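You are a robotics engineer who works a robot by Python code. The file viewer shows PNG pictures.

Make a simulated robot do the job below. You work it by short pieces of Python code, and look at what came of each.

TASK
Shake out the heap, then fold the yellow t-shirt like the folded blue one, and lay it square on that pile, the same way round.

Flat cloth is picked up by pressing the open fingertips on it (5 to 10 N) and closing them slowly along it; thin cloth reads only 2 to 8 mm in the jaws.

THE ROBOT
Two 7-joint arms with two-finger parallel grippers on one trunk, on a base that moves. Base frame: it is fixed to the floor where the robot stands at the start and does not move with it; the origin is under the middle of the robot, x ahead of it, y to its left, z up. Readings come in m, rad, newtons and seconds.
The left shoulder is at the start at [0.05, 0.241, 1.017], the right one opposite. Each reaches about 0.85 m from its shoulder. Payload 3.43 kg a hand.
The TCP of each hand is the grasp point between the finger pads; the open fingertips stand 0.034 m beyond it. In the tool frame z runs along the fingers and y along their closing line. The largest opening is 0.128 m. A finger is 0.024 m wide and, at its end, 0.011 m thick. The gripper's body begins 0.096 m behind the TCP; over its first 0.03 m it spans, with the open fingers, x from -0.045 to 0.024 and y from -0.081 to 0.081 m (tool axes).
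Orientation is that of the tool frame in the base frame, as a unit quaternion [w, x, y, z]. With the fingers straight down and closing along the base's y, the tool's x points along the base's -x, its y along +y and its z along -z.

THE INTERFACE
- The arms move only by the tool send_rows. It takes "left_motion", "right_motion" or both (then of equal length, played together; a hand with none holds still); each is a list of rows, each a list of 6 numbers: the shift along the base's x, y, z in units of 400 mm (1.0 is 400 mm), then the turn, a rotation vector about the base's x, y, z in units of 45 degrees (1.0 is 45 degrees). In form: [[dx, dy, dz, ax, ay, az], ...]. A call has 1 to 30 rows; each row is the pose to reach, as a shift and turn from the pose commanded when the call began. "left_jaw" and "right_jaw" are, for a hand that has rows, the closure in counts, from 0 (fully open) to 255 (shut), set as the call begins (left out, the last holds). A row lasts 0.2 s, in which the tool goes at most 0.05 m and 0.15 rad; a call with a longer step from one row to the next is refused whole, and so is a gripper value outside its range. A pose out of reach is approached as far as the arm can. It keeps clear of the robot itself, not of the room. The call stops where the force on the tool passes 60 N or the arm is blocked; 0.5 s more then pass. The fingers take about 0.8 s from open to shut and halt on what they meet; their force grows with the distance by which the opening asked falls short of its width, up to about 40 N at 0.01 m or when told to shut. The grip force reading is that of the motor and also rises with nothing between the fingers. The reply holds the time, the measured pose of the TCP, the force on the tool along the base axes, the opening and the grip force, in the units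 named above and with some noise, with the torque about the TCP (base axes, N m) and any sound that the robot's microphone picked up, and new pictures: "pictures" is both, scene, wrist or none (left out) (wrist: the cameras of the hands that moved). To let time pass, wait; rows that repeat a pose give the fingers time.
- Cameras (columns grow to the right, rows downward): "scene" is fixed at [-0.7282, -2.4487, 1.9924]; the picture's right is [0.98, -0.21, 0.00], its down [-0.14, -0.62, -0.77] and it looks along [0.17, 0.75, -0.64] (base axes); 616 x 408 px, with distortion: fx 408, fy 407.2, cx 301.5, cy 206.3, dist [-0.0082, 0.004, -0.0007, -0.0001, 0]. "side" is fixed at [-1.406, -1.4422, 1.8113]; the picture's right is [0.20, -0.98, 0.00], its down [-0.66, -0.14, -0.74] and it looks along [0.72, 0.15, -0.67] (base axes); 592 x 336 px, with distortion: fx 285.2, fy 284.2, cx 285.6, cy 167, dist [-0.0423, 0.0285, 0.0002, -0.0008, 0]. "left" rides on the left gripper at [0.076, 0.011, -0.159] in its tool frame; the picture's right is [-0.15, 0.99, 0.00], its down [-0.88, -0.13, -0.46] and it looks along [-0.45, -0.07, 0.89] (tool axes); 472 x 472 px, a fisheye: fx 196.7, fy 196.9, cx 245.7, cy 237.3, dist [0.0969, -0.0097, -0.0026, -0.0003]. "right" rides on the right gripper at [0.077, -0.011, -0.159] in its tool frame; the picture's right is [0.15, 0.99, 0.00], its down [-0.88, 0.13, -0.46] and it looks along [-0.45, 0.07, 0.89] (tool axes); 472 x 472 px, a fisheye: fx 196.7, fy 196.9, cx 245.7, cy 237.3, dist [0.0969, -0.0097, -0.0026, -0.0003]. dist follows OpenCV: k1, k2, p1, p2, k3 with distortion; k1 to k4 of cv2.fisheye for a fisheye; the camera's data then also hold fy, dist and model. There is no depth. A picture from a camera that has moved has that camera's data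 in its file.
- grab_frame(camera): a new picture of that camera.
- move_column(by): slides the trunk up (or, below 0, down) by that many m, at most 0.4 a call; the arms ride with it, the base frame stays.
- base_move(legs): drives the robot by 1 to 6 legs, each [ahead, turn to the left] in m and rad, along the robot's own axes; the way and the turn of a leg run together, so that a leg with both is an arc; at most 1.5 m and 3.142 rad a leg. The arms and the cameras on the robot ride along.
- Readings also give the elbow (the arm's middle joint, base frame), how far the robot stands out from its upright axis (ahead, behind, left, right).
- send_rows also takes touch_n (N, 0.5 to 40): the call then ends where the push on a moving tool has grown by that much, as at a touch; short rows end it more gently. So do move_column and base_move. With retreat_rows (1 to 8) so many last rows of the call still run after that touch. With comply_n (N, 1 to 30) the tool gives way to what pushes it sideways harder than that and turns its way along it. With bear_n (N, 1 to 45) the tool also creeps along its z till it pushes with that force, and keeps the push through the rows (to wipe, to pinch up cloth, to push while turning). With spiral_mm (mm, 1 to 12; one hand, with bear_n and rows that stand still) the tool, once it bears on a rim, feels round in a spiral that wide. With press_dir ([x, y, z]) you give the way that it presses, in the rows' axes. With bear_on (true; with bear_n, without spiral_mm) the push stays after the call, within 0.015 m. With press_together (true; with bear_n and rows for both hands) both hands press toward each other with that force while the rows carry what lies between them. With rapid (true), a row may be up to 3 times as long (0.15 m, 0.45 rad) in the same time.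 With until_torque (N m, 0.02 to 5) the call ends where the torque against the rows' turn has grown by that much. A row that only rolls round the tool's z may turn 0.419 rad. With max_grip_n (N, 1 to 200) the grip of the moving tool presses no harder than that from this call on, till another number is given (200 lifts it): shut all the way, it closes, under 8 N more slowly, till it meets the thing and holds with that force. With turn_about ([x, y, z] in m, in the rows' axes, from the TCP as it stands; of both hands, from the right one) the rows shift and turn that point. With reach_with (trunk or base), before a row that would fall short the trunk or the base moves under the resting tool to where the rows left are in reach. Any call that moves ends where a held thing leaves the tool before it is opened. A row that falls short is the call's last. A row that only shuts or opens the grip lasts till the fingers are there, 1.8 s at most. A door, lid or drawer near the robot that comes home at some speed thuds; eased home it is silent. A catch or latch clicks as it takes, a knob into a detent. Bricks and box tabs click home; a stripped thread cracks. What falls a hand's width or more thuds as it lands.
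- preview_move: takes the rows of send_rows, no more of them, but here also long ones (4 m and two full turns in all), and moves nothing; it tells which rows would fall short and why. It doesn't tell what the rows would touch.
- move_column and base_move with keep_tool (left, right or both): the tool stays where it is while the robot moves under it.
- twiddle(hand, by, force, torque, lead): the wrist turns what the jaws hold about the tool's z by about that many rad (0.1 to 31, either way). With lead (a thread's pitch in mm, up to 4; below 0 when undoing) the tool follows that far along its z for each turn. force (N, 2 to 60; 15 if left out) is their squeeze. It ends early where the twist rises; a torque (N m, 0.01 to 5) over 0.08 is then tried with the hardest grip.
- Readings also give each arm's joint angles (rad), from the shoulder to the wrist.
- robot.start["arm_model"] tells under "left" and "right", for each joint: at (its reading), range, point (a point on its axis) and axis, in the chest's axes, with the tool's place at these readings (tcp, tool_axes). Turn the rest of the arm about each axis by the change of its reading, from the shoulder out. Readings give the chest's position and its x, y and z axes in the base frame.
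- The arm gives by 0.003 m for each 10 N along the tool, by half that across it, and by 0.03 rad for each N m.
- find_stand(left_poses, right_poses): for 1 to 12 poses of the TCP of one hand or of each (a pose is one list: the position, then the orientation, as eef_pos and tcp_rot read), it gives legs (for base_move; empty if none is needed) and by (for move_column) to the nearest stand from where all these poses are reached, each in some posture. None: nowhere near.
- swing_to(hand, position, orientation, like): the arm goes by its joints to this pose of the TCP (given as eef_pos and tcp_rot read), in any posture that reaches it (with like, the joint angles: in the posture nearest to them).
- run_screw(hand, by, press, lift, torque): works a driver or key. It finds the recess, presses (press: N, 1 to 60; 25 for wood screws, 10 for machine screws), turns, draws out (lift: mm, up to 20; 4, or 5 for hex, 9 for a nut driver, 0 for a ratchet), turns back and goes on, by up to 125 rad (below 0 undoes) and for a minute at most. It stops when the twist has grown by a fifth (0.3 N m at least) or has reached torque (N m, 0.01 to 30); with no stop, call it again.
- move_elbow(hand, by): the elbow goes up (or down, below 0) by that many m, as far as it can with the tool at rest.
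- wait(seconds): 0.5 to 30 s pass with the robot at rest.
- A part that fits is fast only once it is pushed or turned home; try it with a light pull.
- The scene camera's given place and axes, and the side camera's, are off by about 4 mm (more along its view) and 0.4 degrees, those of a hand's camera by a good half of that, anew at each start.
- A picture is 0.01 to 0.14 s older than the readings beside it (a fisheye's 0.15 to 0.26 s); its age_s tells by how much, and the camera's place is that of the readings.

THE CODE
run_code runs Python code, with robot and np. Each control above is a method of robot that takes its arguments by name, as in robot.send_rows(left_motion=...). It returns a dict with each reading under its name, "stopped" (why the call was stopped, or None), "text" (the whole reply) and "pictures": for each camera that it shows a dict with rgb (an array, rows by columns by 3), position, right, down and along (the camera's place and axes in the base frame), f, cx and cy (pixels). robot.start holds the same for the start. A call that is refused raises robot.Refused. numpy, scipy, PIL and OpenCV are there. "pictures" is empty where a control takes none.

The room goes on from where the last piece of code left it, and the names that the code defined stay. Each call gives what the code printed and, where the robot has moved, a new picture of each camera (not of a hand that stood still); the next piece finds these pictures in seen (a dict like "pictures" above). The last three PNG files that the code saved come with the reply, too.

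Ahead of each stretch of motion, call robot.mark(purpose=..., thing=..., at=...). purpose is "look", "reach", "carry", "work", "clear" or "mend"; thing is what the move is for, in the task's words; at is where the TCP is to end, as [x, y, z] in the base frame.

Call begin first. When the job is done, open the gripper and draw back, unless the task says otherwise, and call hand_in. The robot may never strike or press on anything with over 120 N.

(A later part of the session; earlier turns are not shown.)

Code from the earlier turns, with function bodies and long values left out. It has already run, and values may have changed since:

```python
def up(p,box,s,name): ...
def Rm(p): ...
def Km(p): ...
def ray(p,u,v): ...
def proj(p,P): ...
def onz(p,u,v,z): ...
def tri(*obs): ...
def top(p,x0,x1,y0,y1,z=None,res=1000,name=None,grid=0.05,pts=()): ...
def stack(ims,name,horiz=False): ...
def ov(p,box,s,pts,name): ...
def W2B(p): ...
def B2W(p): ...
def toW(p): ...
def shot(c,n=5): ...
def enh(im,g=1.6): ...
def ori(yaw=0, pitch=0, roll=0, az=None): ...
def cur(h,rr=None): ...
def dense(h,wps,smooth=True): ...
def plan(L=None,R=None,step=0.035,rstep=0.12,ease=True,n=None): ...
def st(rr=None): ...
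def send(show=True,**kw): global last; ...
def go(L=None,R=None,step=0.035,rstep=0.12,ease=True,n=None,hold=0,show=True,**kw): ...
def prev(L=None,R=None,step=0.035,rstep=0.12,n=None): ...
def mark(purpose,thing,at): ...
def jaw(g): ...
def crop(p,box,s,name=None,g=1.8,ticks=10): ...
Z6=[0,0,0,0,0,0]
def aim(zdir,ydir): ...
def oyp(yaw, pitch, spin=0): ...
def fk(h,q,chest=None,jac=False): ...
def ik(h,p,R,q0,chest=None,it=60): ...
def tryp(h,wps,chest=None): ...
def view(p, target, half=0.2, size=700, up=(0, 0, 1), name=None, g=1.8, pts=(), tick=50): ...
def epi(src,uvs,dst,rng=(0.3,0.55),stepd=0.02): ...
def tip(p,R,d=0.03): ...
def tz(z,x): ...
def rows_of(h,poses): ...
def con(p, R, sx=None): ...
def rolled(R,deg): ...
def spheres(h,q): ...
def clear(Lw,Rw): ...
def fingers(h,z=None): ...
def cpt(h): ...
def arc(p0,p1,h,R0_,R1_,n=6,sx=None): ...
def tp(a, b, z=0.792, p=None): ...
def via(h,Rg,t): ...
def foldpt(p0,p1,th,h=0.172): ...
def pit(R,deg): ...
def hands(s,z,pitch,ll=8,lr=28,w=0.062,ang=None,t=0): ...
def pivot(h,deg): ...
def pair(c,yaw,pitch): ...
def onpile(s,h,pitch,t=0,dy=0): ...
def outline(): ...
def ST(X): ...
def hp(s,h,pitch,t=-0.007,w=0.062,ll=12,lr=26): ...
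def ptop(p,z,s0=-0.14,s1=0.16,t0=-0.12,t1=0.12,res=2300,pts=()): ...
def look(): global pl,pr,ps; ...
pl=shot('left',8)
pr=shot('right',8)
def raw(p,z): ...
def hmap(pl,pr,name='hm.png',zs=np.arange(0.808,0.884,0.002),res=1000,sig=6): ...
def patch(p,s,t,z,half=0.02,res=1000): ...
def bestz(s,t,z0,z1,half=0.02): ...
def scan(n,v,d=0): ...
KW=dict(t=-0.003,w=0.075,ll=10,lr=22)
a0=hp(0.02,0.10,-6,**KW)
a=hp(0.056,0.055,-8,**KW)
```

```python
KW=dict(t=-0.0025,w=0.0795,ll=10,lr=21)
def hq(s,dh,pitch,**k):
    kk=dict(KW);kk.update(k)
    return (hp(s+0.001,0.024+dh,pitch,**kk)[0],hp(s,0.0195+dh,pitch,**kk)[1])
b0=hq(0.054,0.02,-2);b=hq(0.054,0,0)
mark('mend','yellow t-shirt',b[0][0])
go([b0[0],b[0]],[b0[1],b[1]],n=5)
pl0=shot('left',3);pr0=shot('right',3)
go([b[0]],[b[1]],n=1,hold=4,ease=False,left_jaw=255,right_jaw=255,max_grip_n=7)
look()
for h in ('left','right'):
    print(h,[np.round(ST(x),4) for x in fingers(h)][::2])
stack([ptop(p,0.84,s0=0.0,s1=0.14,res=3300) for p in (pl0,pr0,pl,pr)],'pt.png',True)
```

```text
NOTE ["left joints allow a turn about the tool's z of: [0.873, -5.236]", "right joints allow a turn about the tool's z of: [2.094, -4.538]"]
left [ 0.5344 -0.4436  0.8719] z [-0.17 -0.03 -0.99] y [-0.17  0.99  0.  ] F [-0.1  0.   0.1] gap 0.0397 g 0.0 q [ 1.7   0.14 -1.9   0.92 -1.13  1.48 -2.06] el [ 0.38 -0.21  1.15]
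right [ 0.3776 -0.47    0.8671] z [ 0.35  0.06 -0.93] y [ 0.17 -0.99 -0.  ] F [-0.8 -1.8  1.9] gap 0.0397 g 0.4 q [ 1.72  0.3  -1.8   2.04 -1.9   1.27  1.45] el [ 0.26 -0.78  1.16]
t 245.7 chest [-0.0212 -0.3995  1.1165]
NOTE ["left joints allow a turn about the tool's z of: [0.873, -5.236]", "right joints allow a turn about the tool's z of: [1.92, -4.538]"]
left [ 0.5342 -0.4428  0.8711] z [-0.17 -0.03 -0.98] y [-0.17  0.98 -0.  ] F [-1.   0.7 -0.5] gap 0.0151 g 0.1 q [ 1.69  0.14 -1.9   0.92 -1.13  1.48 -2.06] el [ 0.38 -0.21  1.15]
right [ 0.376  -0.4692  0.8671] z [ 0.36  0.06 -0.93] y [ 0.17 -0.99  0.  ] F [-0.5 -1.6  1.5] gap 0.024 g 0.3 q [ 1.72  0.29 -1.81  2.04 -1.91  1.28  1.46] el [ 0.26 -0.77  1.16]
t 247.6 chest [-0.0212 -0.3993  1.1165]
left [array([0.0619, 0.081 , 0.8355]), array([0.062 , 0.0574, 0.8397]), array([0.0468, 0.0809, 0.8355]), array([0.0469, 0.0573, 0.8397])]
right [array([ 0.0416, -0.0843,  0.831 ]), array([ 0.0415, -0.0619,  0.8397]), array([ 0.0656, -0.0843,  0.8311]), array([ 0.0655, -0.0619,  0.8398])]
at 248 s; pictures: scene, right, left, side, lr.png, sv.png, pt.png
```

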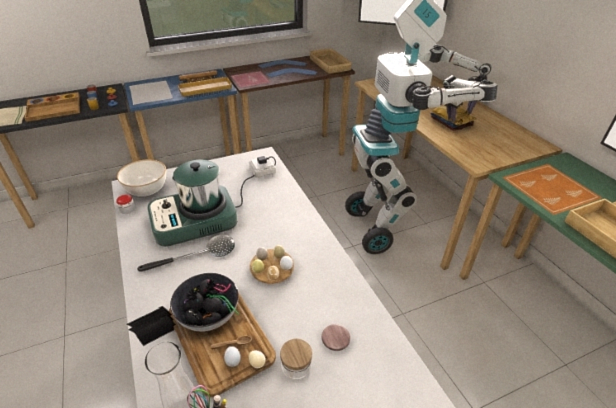

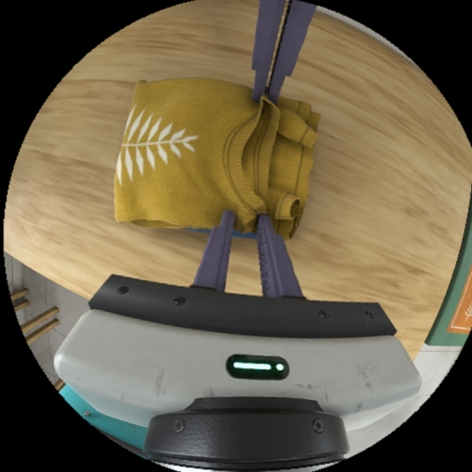

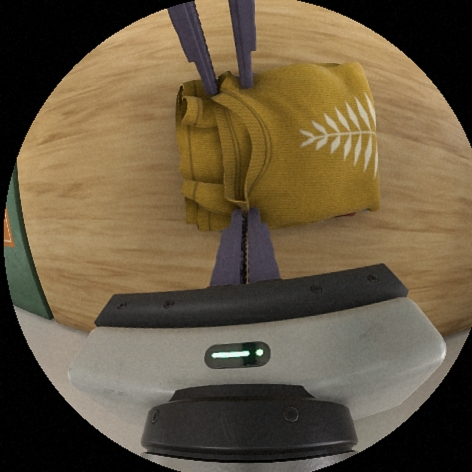

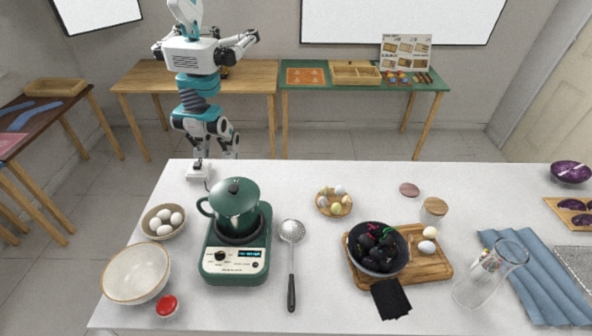

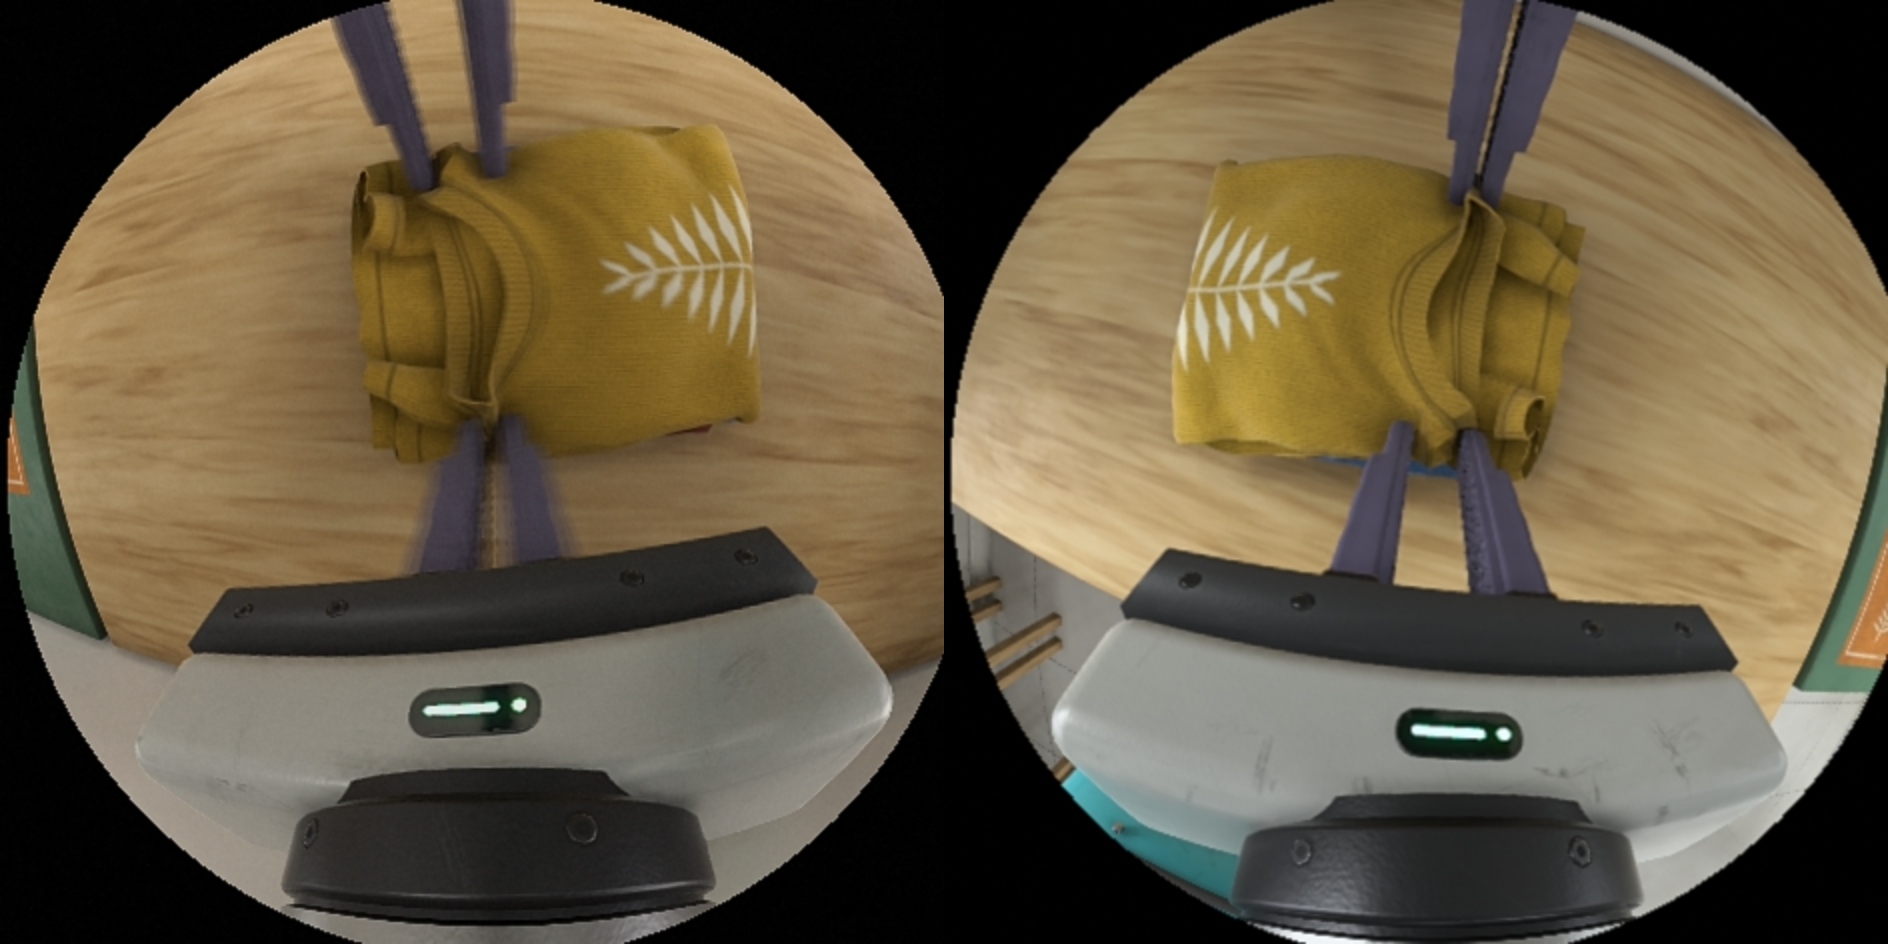

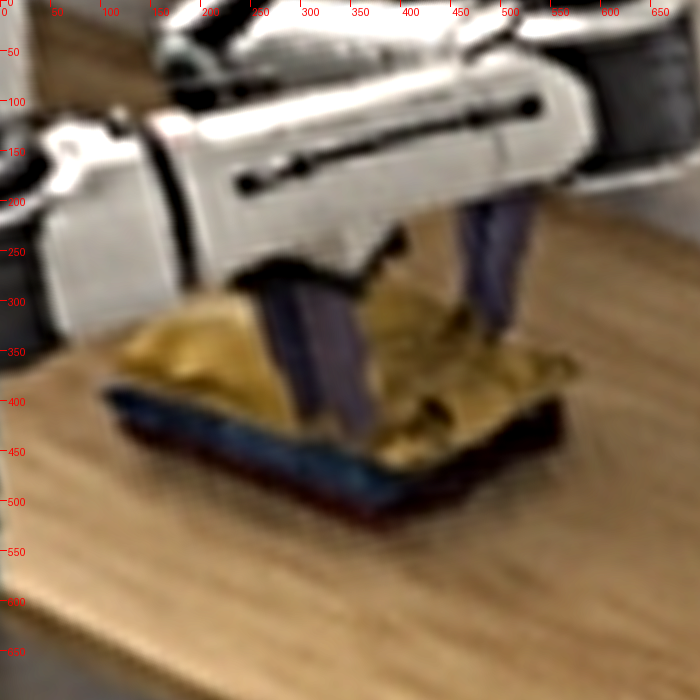

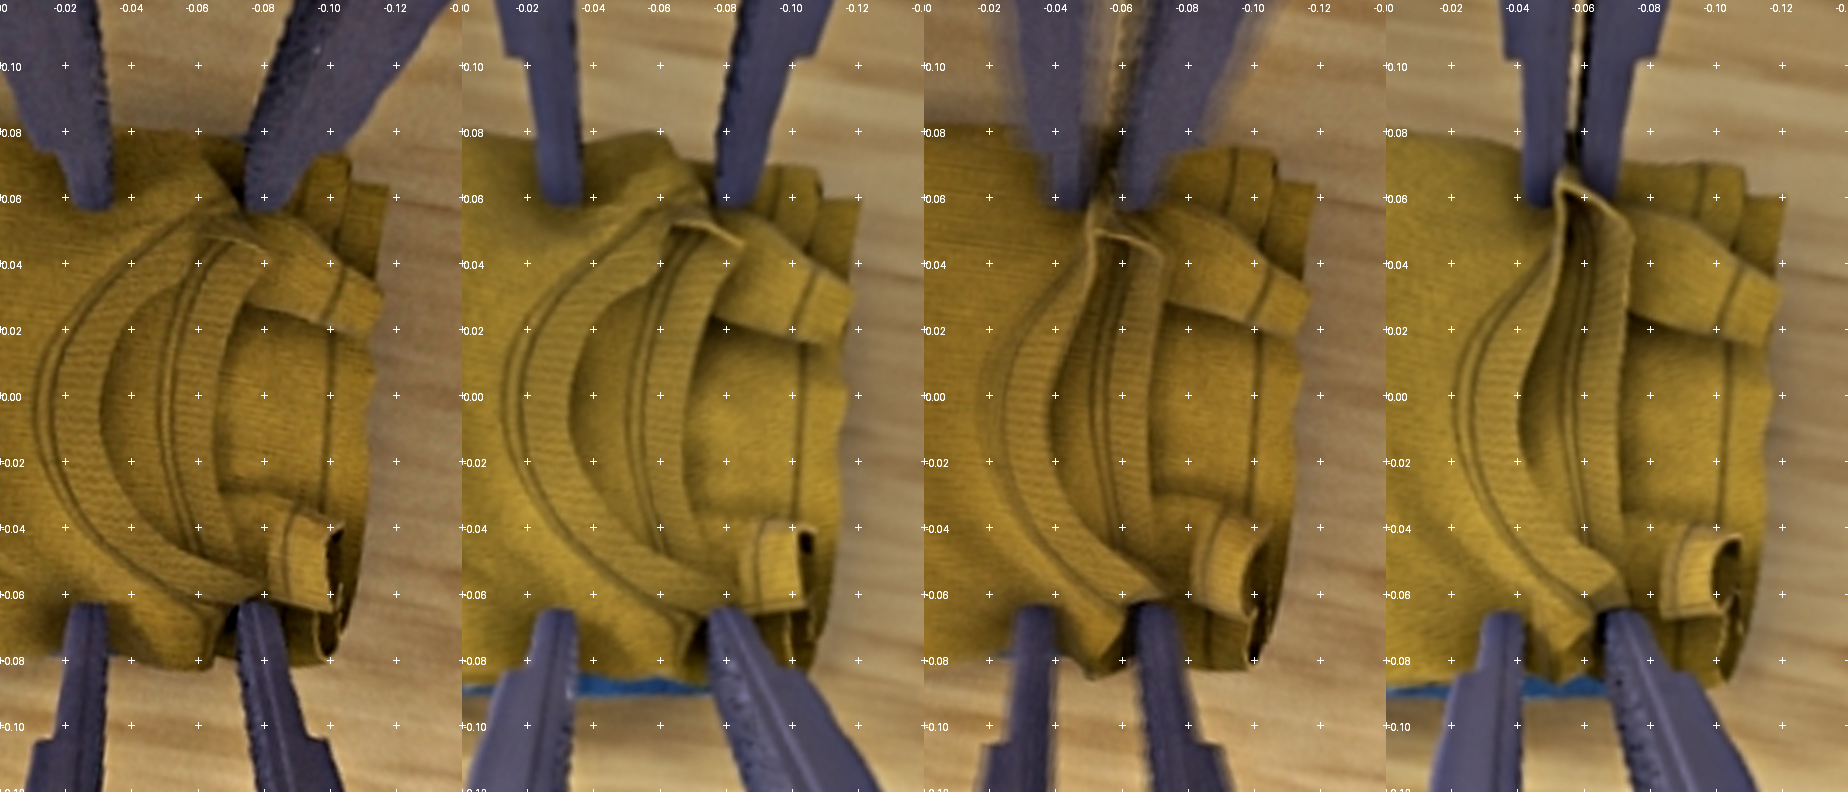

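```python
send(left_motion=[Z6]*3,right_motion=[Z6]*3,left_jaw=255,right_jaw=255,max_grip_n=15)
look()
stack([ptop(p,0.84,res=2600) for p in (pl,pr)],'pt.png',True)
```

```text
NOTE ["left joints allow a turn about the tool's z of: [0.873, -5.236]", "right joints allow a turn about the tool's z of: [1.92, -4.538]"]
left [ 0.5346 -0.4428  0.8715] z [-0.17 -0.03 -0.98] y [-0.17  0.98  0.  ] F [-0.8  1.7  0.8] gap 0.003 g 14.1 q [ 1.69  0.14 -1.9   0.92 -1.13  1.48 -2.06] el [ 0.38 -0.21  1.15]
right [ 0.3757 -0.4695  0.8672] z [ 0.36  0.06 -0.93] y [ 0.17 -0.99  0.  ] F [ 0.1 -1.2  1.9] gap 0.0057 g 19.4 q [ 1.72  0.3  -1.8   2.05 -1.92  1.28  1.46] el [ 0.26 -0.78  1.16]
t 249.6 chest [-0.0212 -0.3993  1.1165]
at 250 s; pictures: scene, right, side, lr.png, sv.png, pt.png
```

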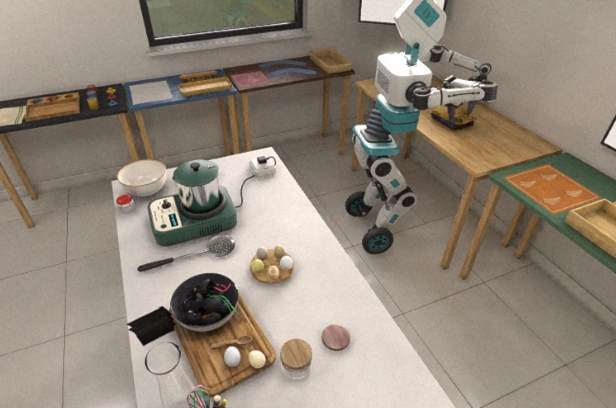

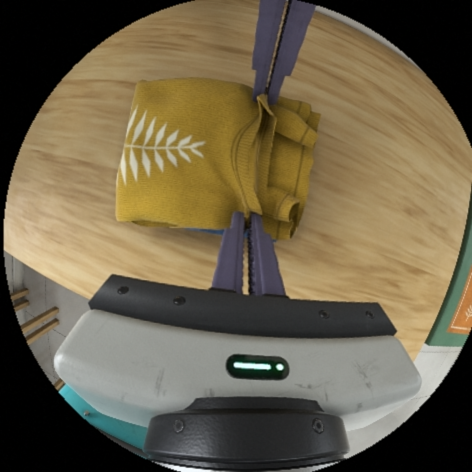

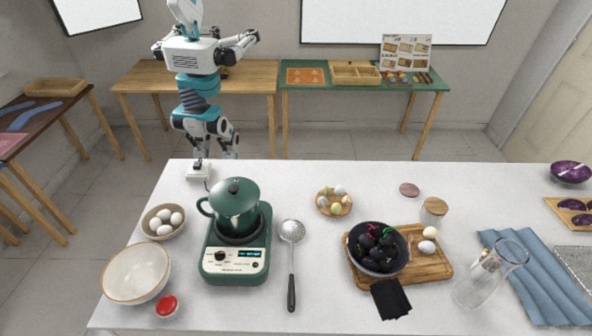

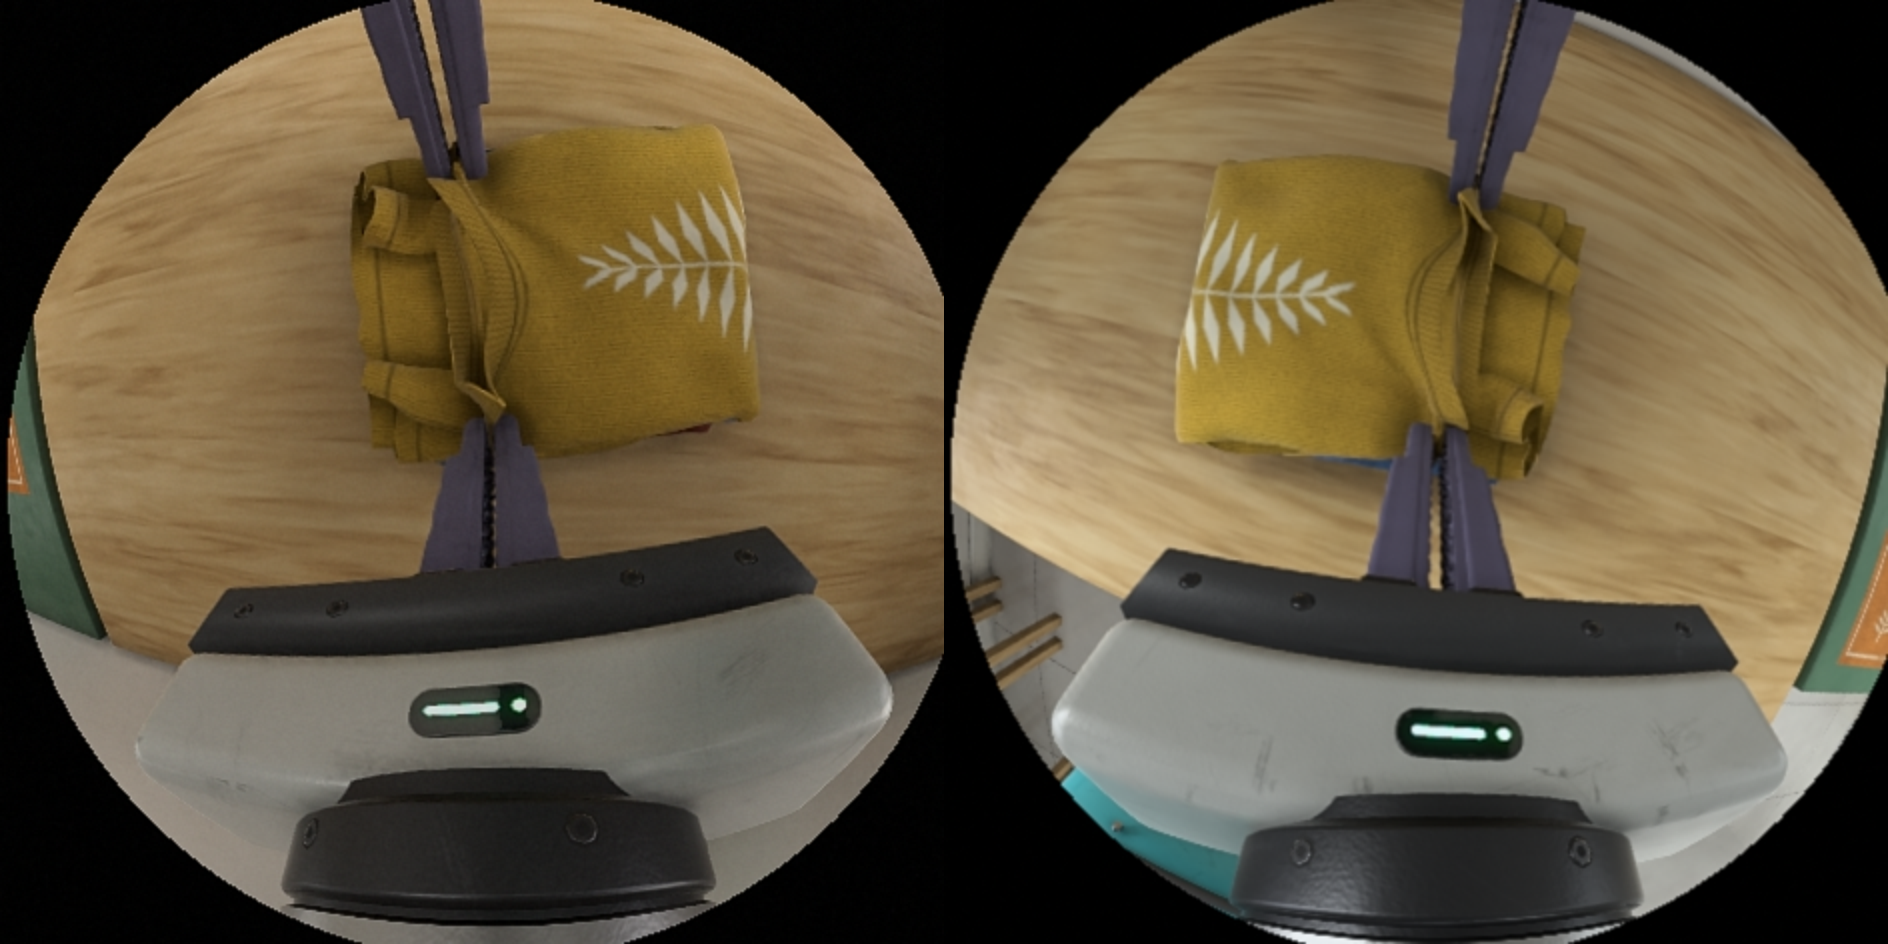

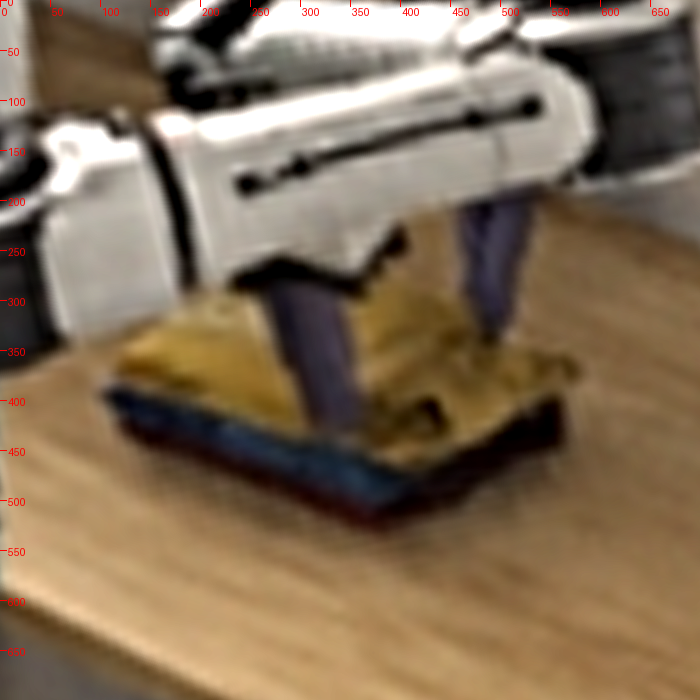

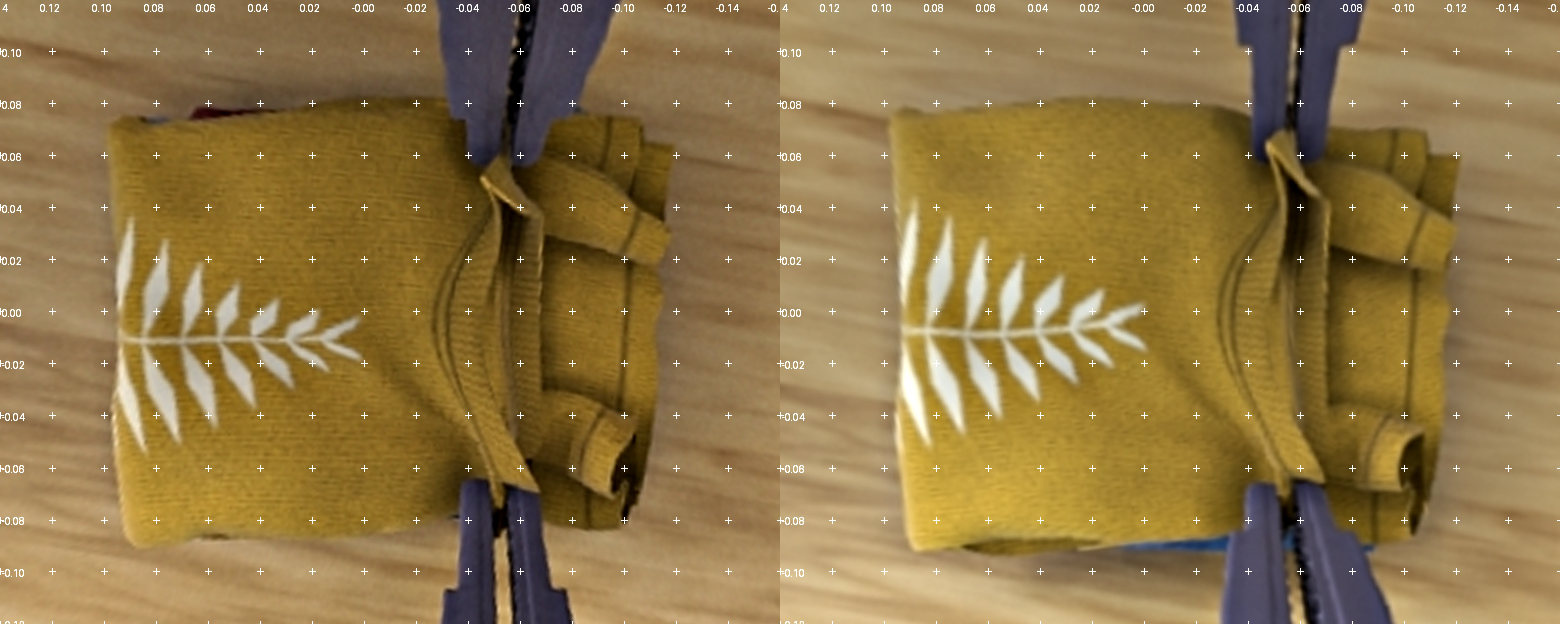

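```python
c0=hq(0.060,0.012,-2,w=0.0805);c=hq(0.080,0.014,-8,w=0.0815)
mark('mend','yellow t-shirt',c[0][0])
go([c0[0],c[0]],[c0[1],c[1]],n=6)
look()
stack([ptop(p,0.84,res=2600) for p in (pl,pr)],'pt.png',True)
```

```text
NOTE ["left joints allow a turn about the tool's z of: [0.698, -5.236]", "right joints allow a turn about the tool's z of: [1.745, -4.363]"]
left [ 0.541  -0.4737  0.8844] z [-0.19  0.1  -0.98] y [-0.17  0.98  0.13] F [ 0.   0.8 -0.3] gap 0.0027 g 13.8 q [ 1.64 -0.18 -1.93  0.41 -1.14  1.7  -2.2 ] el [ 0.36 -0.3   1.13]
right [ 0.3804 -0.5004  0.8806] z [ 0.33  0.19 -0.93] y [ 0.17 -0.98 -0.14] F [-0.2 -1.   0. ] gap 0.0057 g 16.3 q [ 1.7   0.51 -1.76  2.1  -1.85  1.16  1.32] el [ 0.23 -0.83  1.15]
t 251.3 chest [-0.0212 -0.3992  1.1165]
at 252 s; pictures: scene, right, left, side, lr.png, sv.png, pt.png
```

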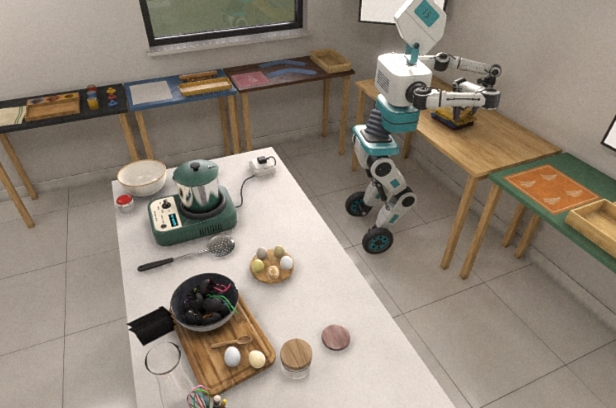

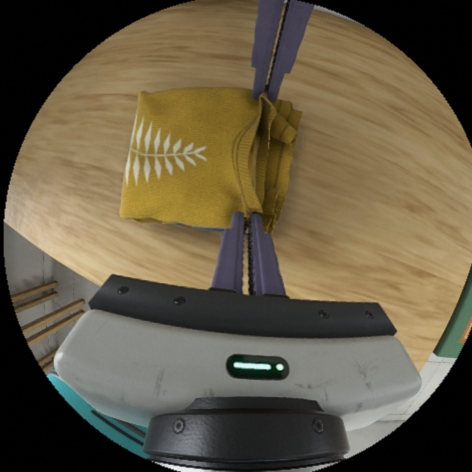

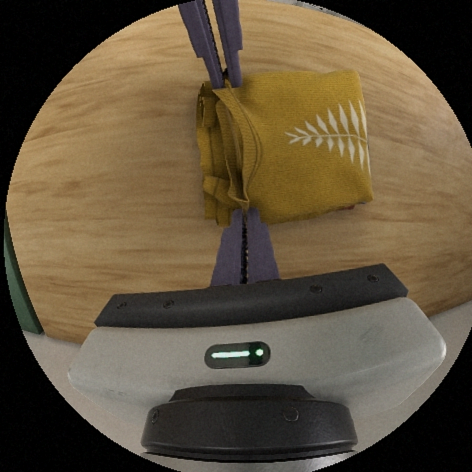

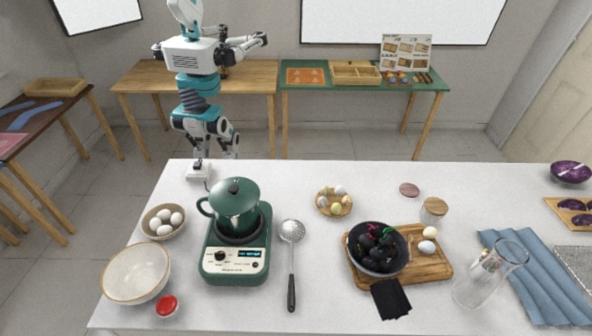

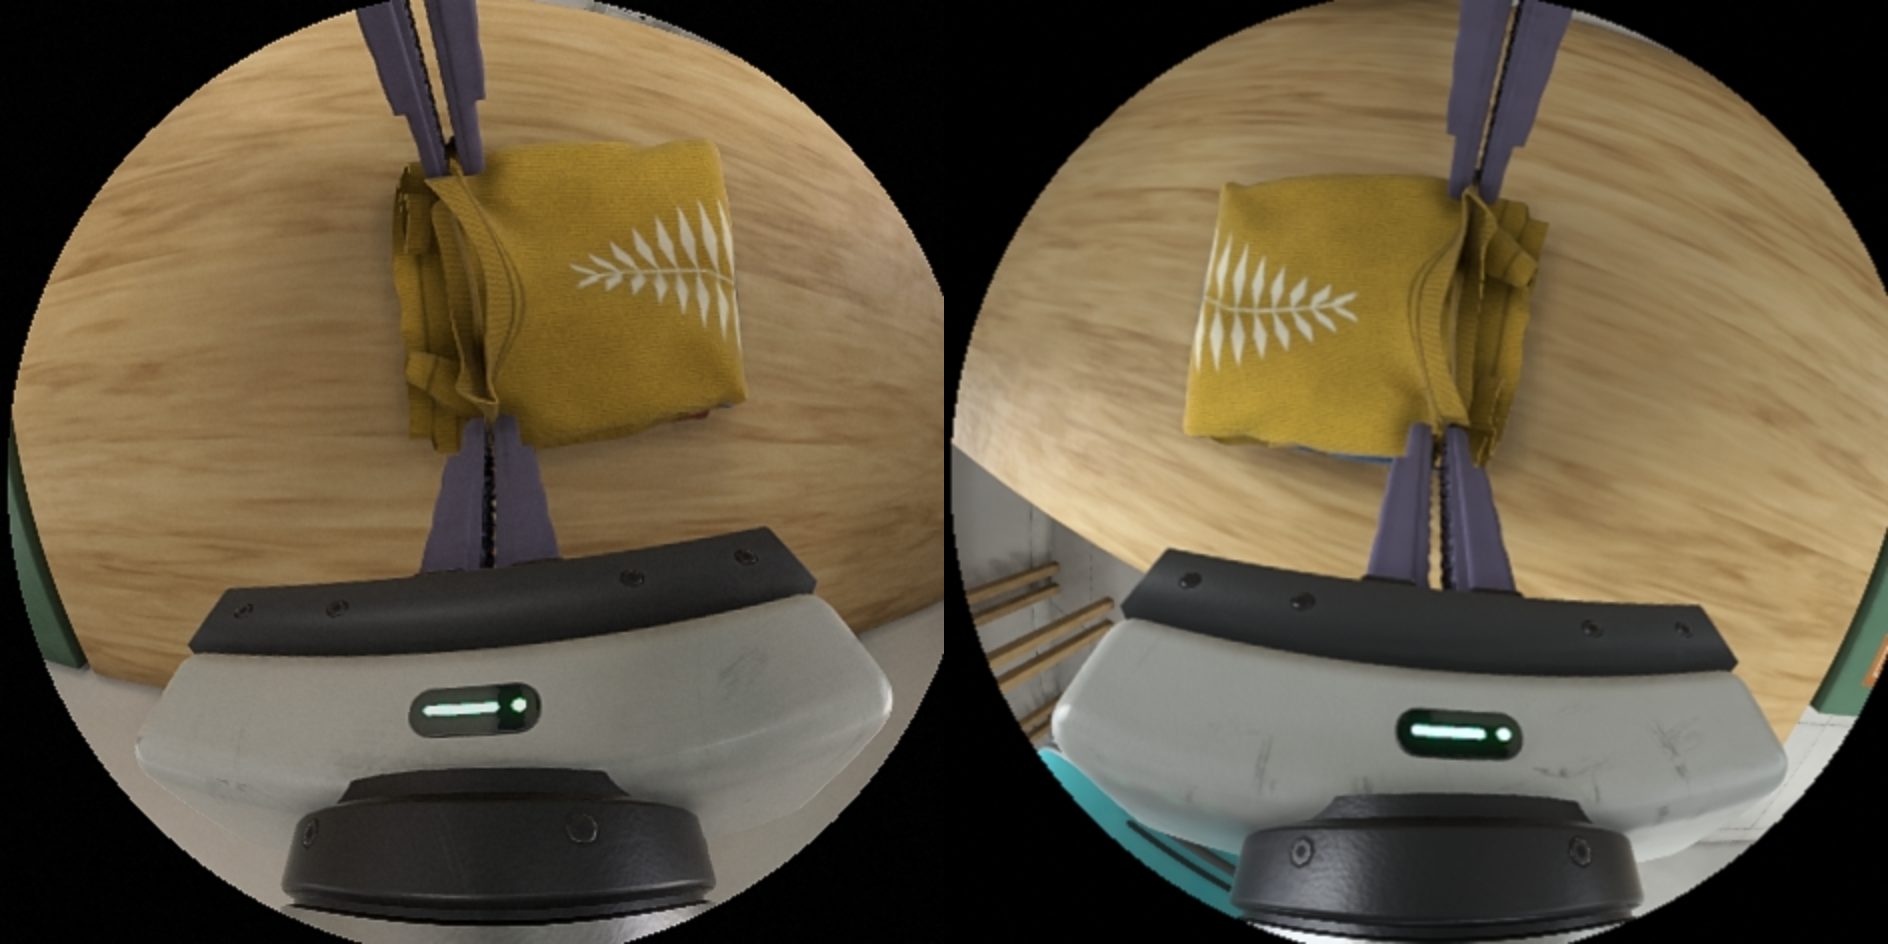

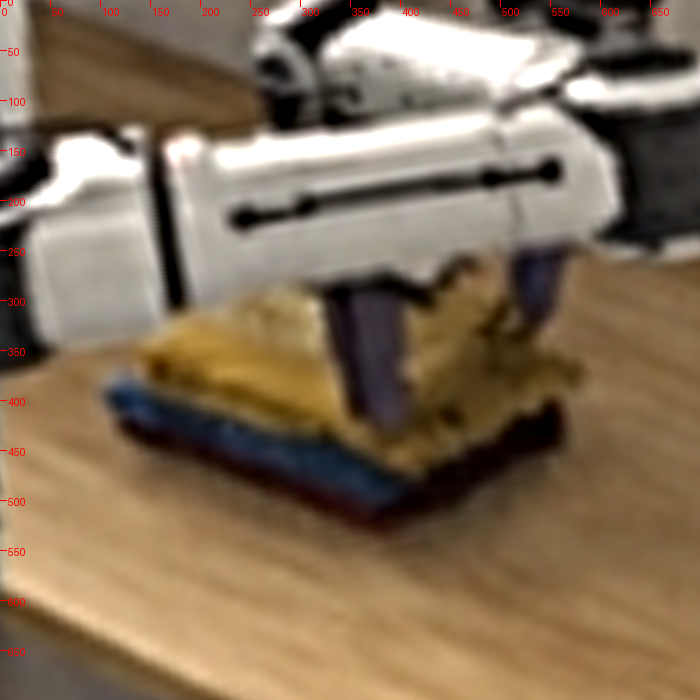

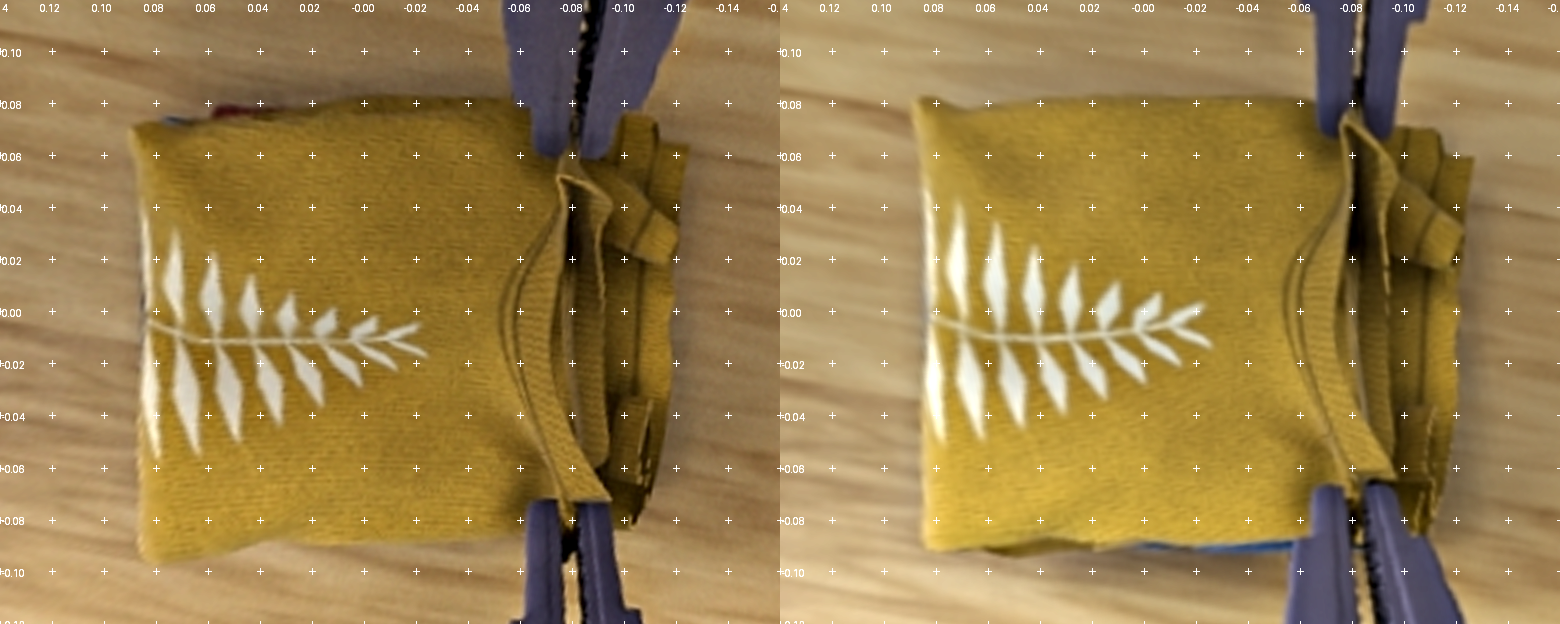

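```python
d0=hq(0.078,0.007,-6)
d1=hq(0.090,0.009,-2);d2=hq(0.106,0.02,4);d3=hq(0.105,0.05,8);d4=hq(0.04,0.11,6)
Lw=[x[0] for x in (d0,d1,d2,d3,d4)];Rw=[x[1] for x in (d0,d1,d2,d3,d4)]
clear(Lw,Rw)
r=robot.preview_move if False else None
prev(Lw,Rw)
```

```text
gaps [0.056, 0.055, 0.055, 0.055, 0.055, 0.055, 0.055, 0.055, 0.055, 0.055]
every row is in reach
at 252 s; pictures: scene, side
```

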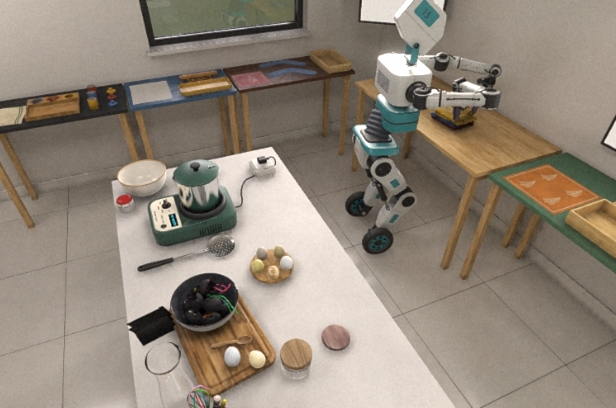

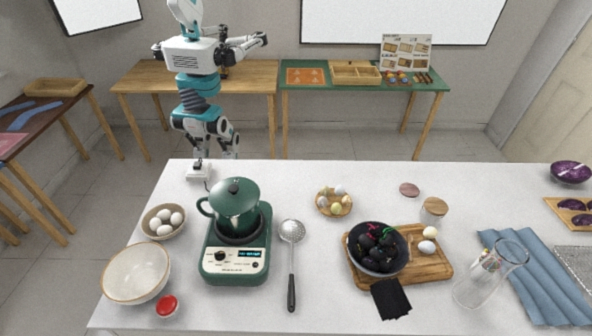

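```python
d0=hq(0.077,0.007,-6)
d1=hq(0.087,0.010,-2);d2=hq(0.101,0.024,3);d3=hq(0.10,0.05,6);d4=hq(0.0,0.115,2)
mark('mend','yellow t-shirt',d0[0][0])
go([d0[0]],[d0[1]],n=2,show=False)
mark('clear','yellow t-shirt',d4[0][0])
go([d1[0]],[d1[1]],n=3,left_jaw=jaw(0.032),right_jaw=jaw(0.032),max_grip_n=200)
go([x[0] for x in (d2,d3,d4)],[x[1] for x in (d2,d3,d4)],n=10)
look()
stack([ptop(p,0.84,res=2600) for p in (pl,pr)],'pt.png',True)
```

```text
NOTE ["left joints allow a turn about the tool's z of: [0.873, -5.236]", "right joints allow a turn about the tool's z of: [1.745, -4.538]"]
NOTE ["left joints allow a turn about the tool's z of: [0.873, -5.236]", "right joints allow a turn about the tool's z of: [1.745, -4.363]"]
left [ 0.5394 -0.4777  0.8809] z [-0.17  0.01 -0.98] y [-0.17  0.98  0.04] F [ 0.5  0.9 -0.3] gap 0.0319 g 0.0 q [ 1.67 -0.04 -1.89  0.65 -1.12  1.58 -2.12] el [ 0.37 -0.26  1.14]
right [ 0.3826 -0.5036  0.877 ] z [ 0.35  0.1  -0.93] y [ 0.17 -0.98 -0.04] F [-0.5 -1.  -0.8] gap 0.0316 g 0.0 q [ 1.74  0.44 -1.8   2.09 -1.87  1.22  1.36] el [ 0.24 -0.81  1.16]
t 253.8 chest [-0.0212 -0.3996  1.1148]
NOTE ["left joints allow a turn about the tool's z of: [1.047, -5.236]", "right joints allow a turn about the tool's z of: [1.571, -4.363]"]
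left [ 0.5253 -0.3889  0.986 ] z [-0.17 -0.07 -0.98] y [-0.17  0.99 -0.04] F [ 0.6  1.9 -0.6] gap 0.0319 g 0.1 q [ 1.9   0.35 -1.83  1.12 -1.05  1.63 -2.04] el [ 0.37 -0.14  1.21]
right [ 0.3666 -0.4149  0.9816] z [ 0.36  0.03 -0.93] y [ 0.17 -0.99  0.03] F [ 0.4 -2.8 -1. ] gap 0.0316 g 0.1 q [ 1.92  0.12 -1.59  1.91 -1.6   1.45  1.43] el [ 0.26 -0.72  1.22]
t 256.2 chest [-0.0211 -0.3996  1.1164]
at 256 s; pictures: scene, right, left, side, lr.png, sv.png, pt.png
```

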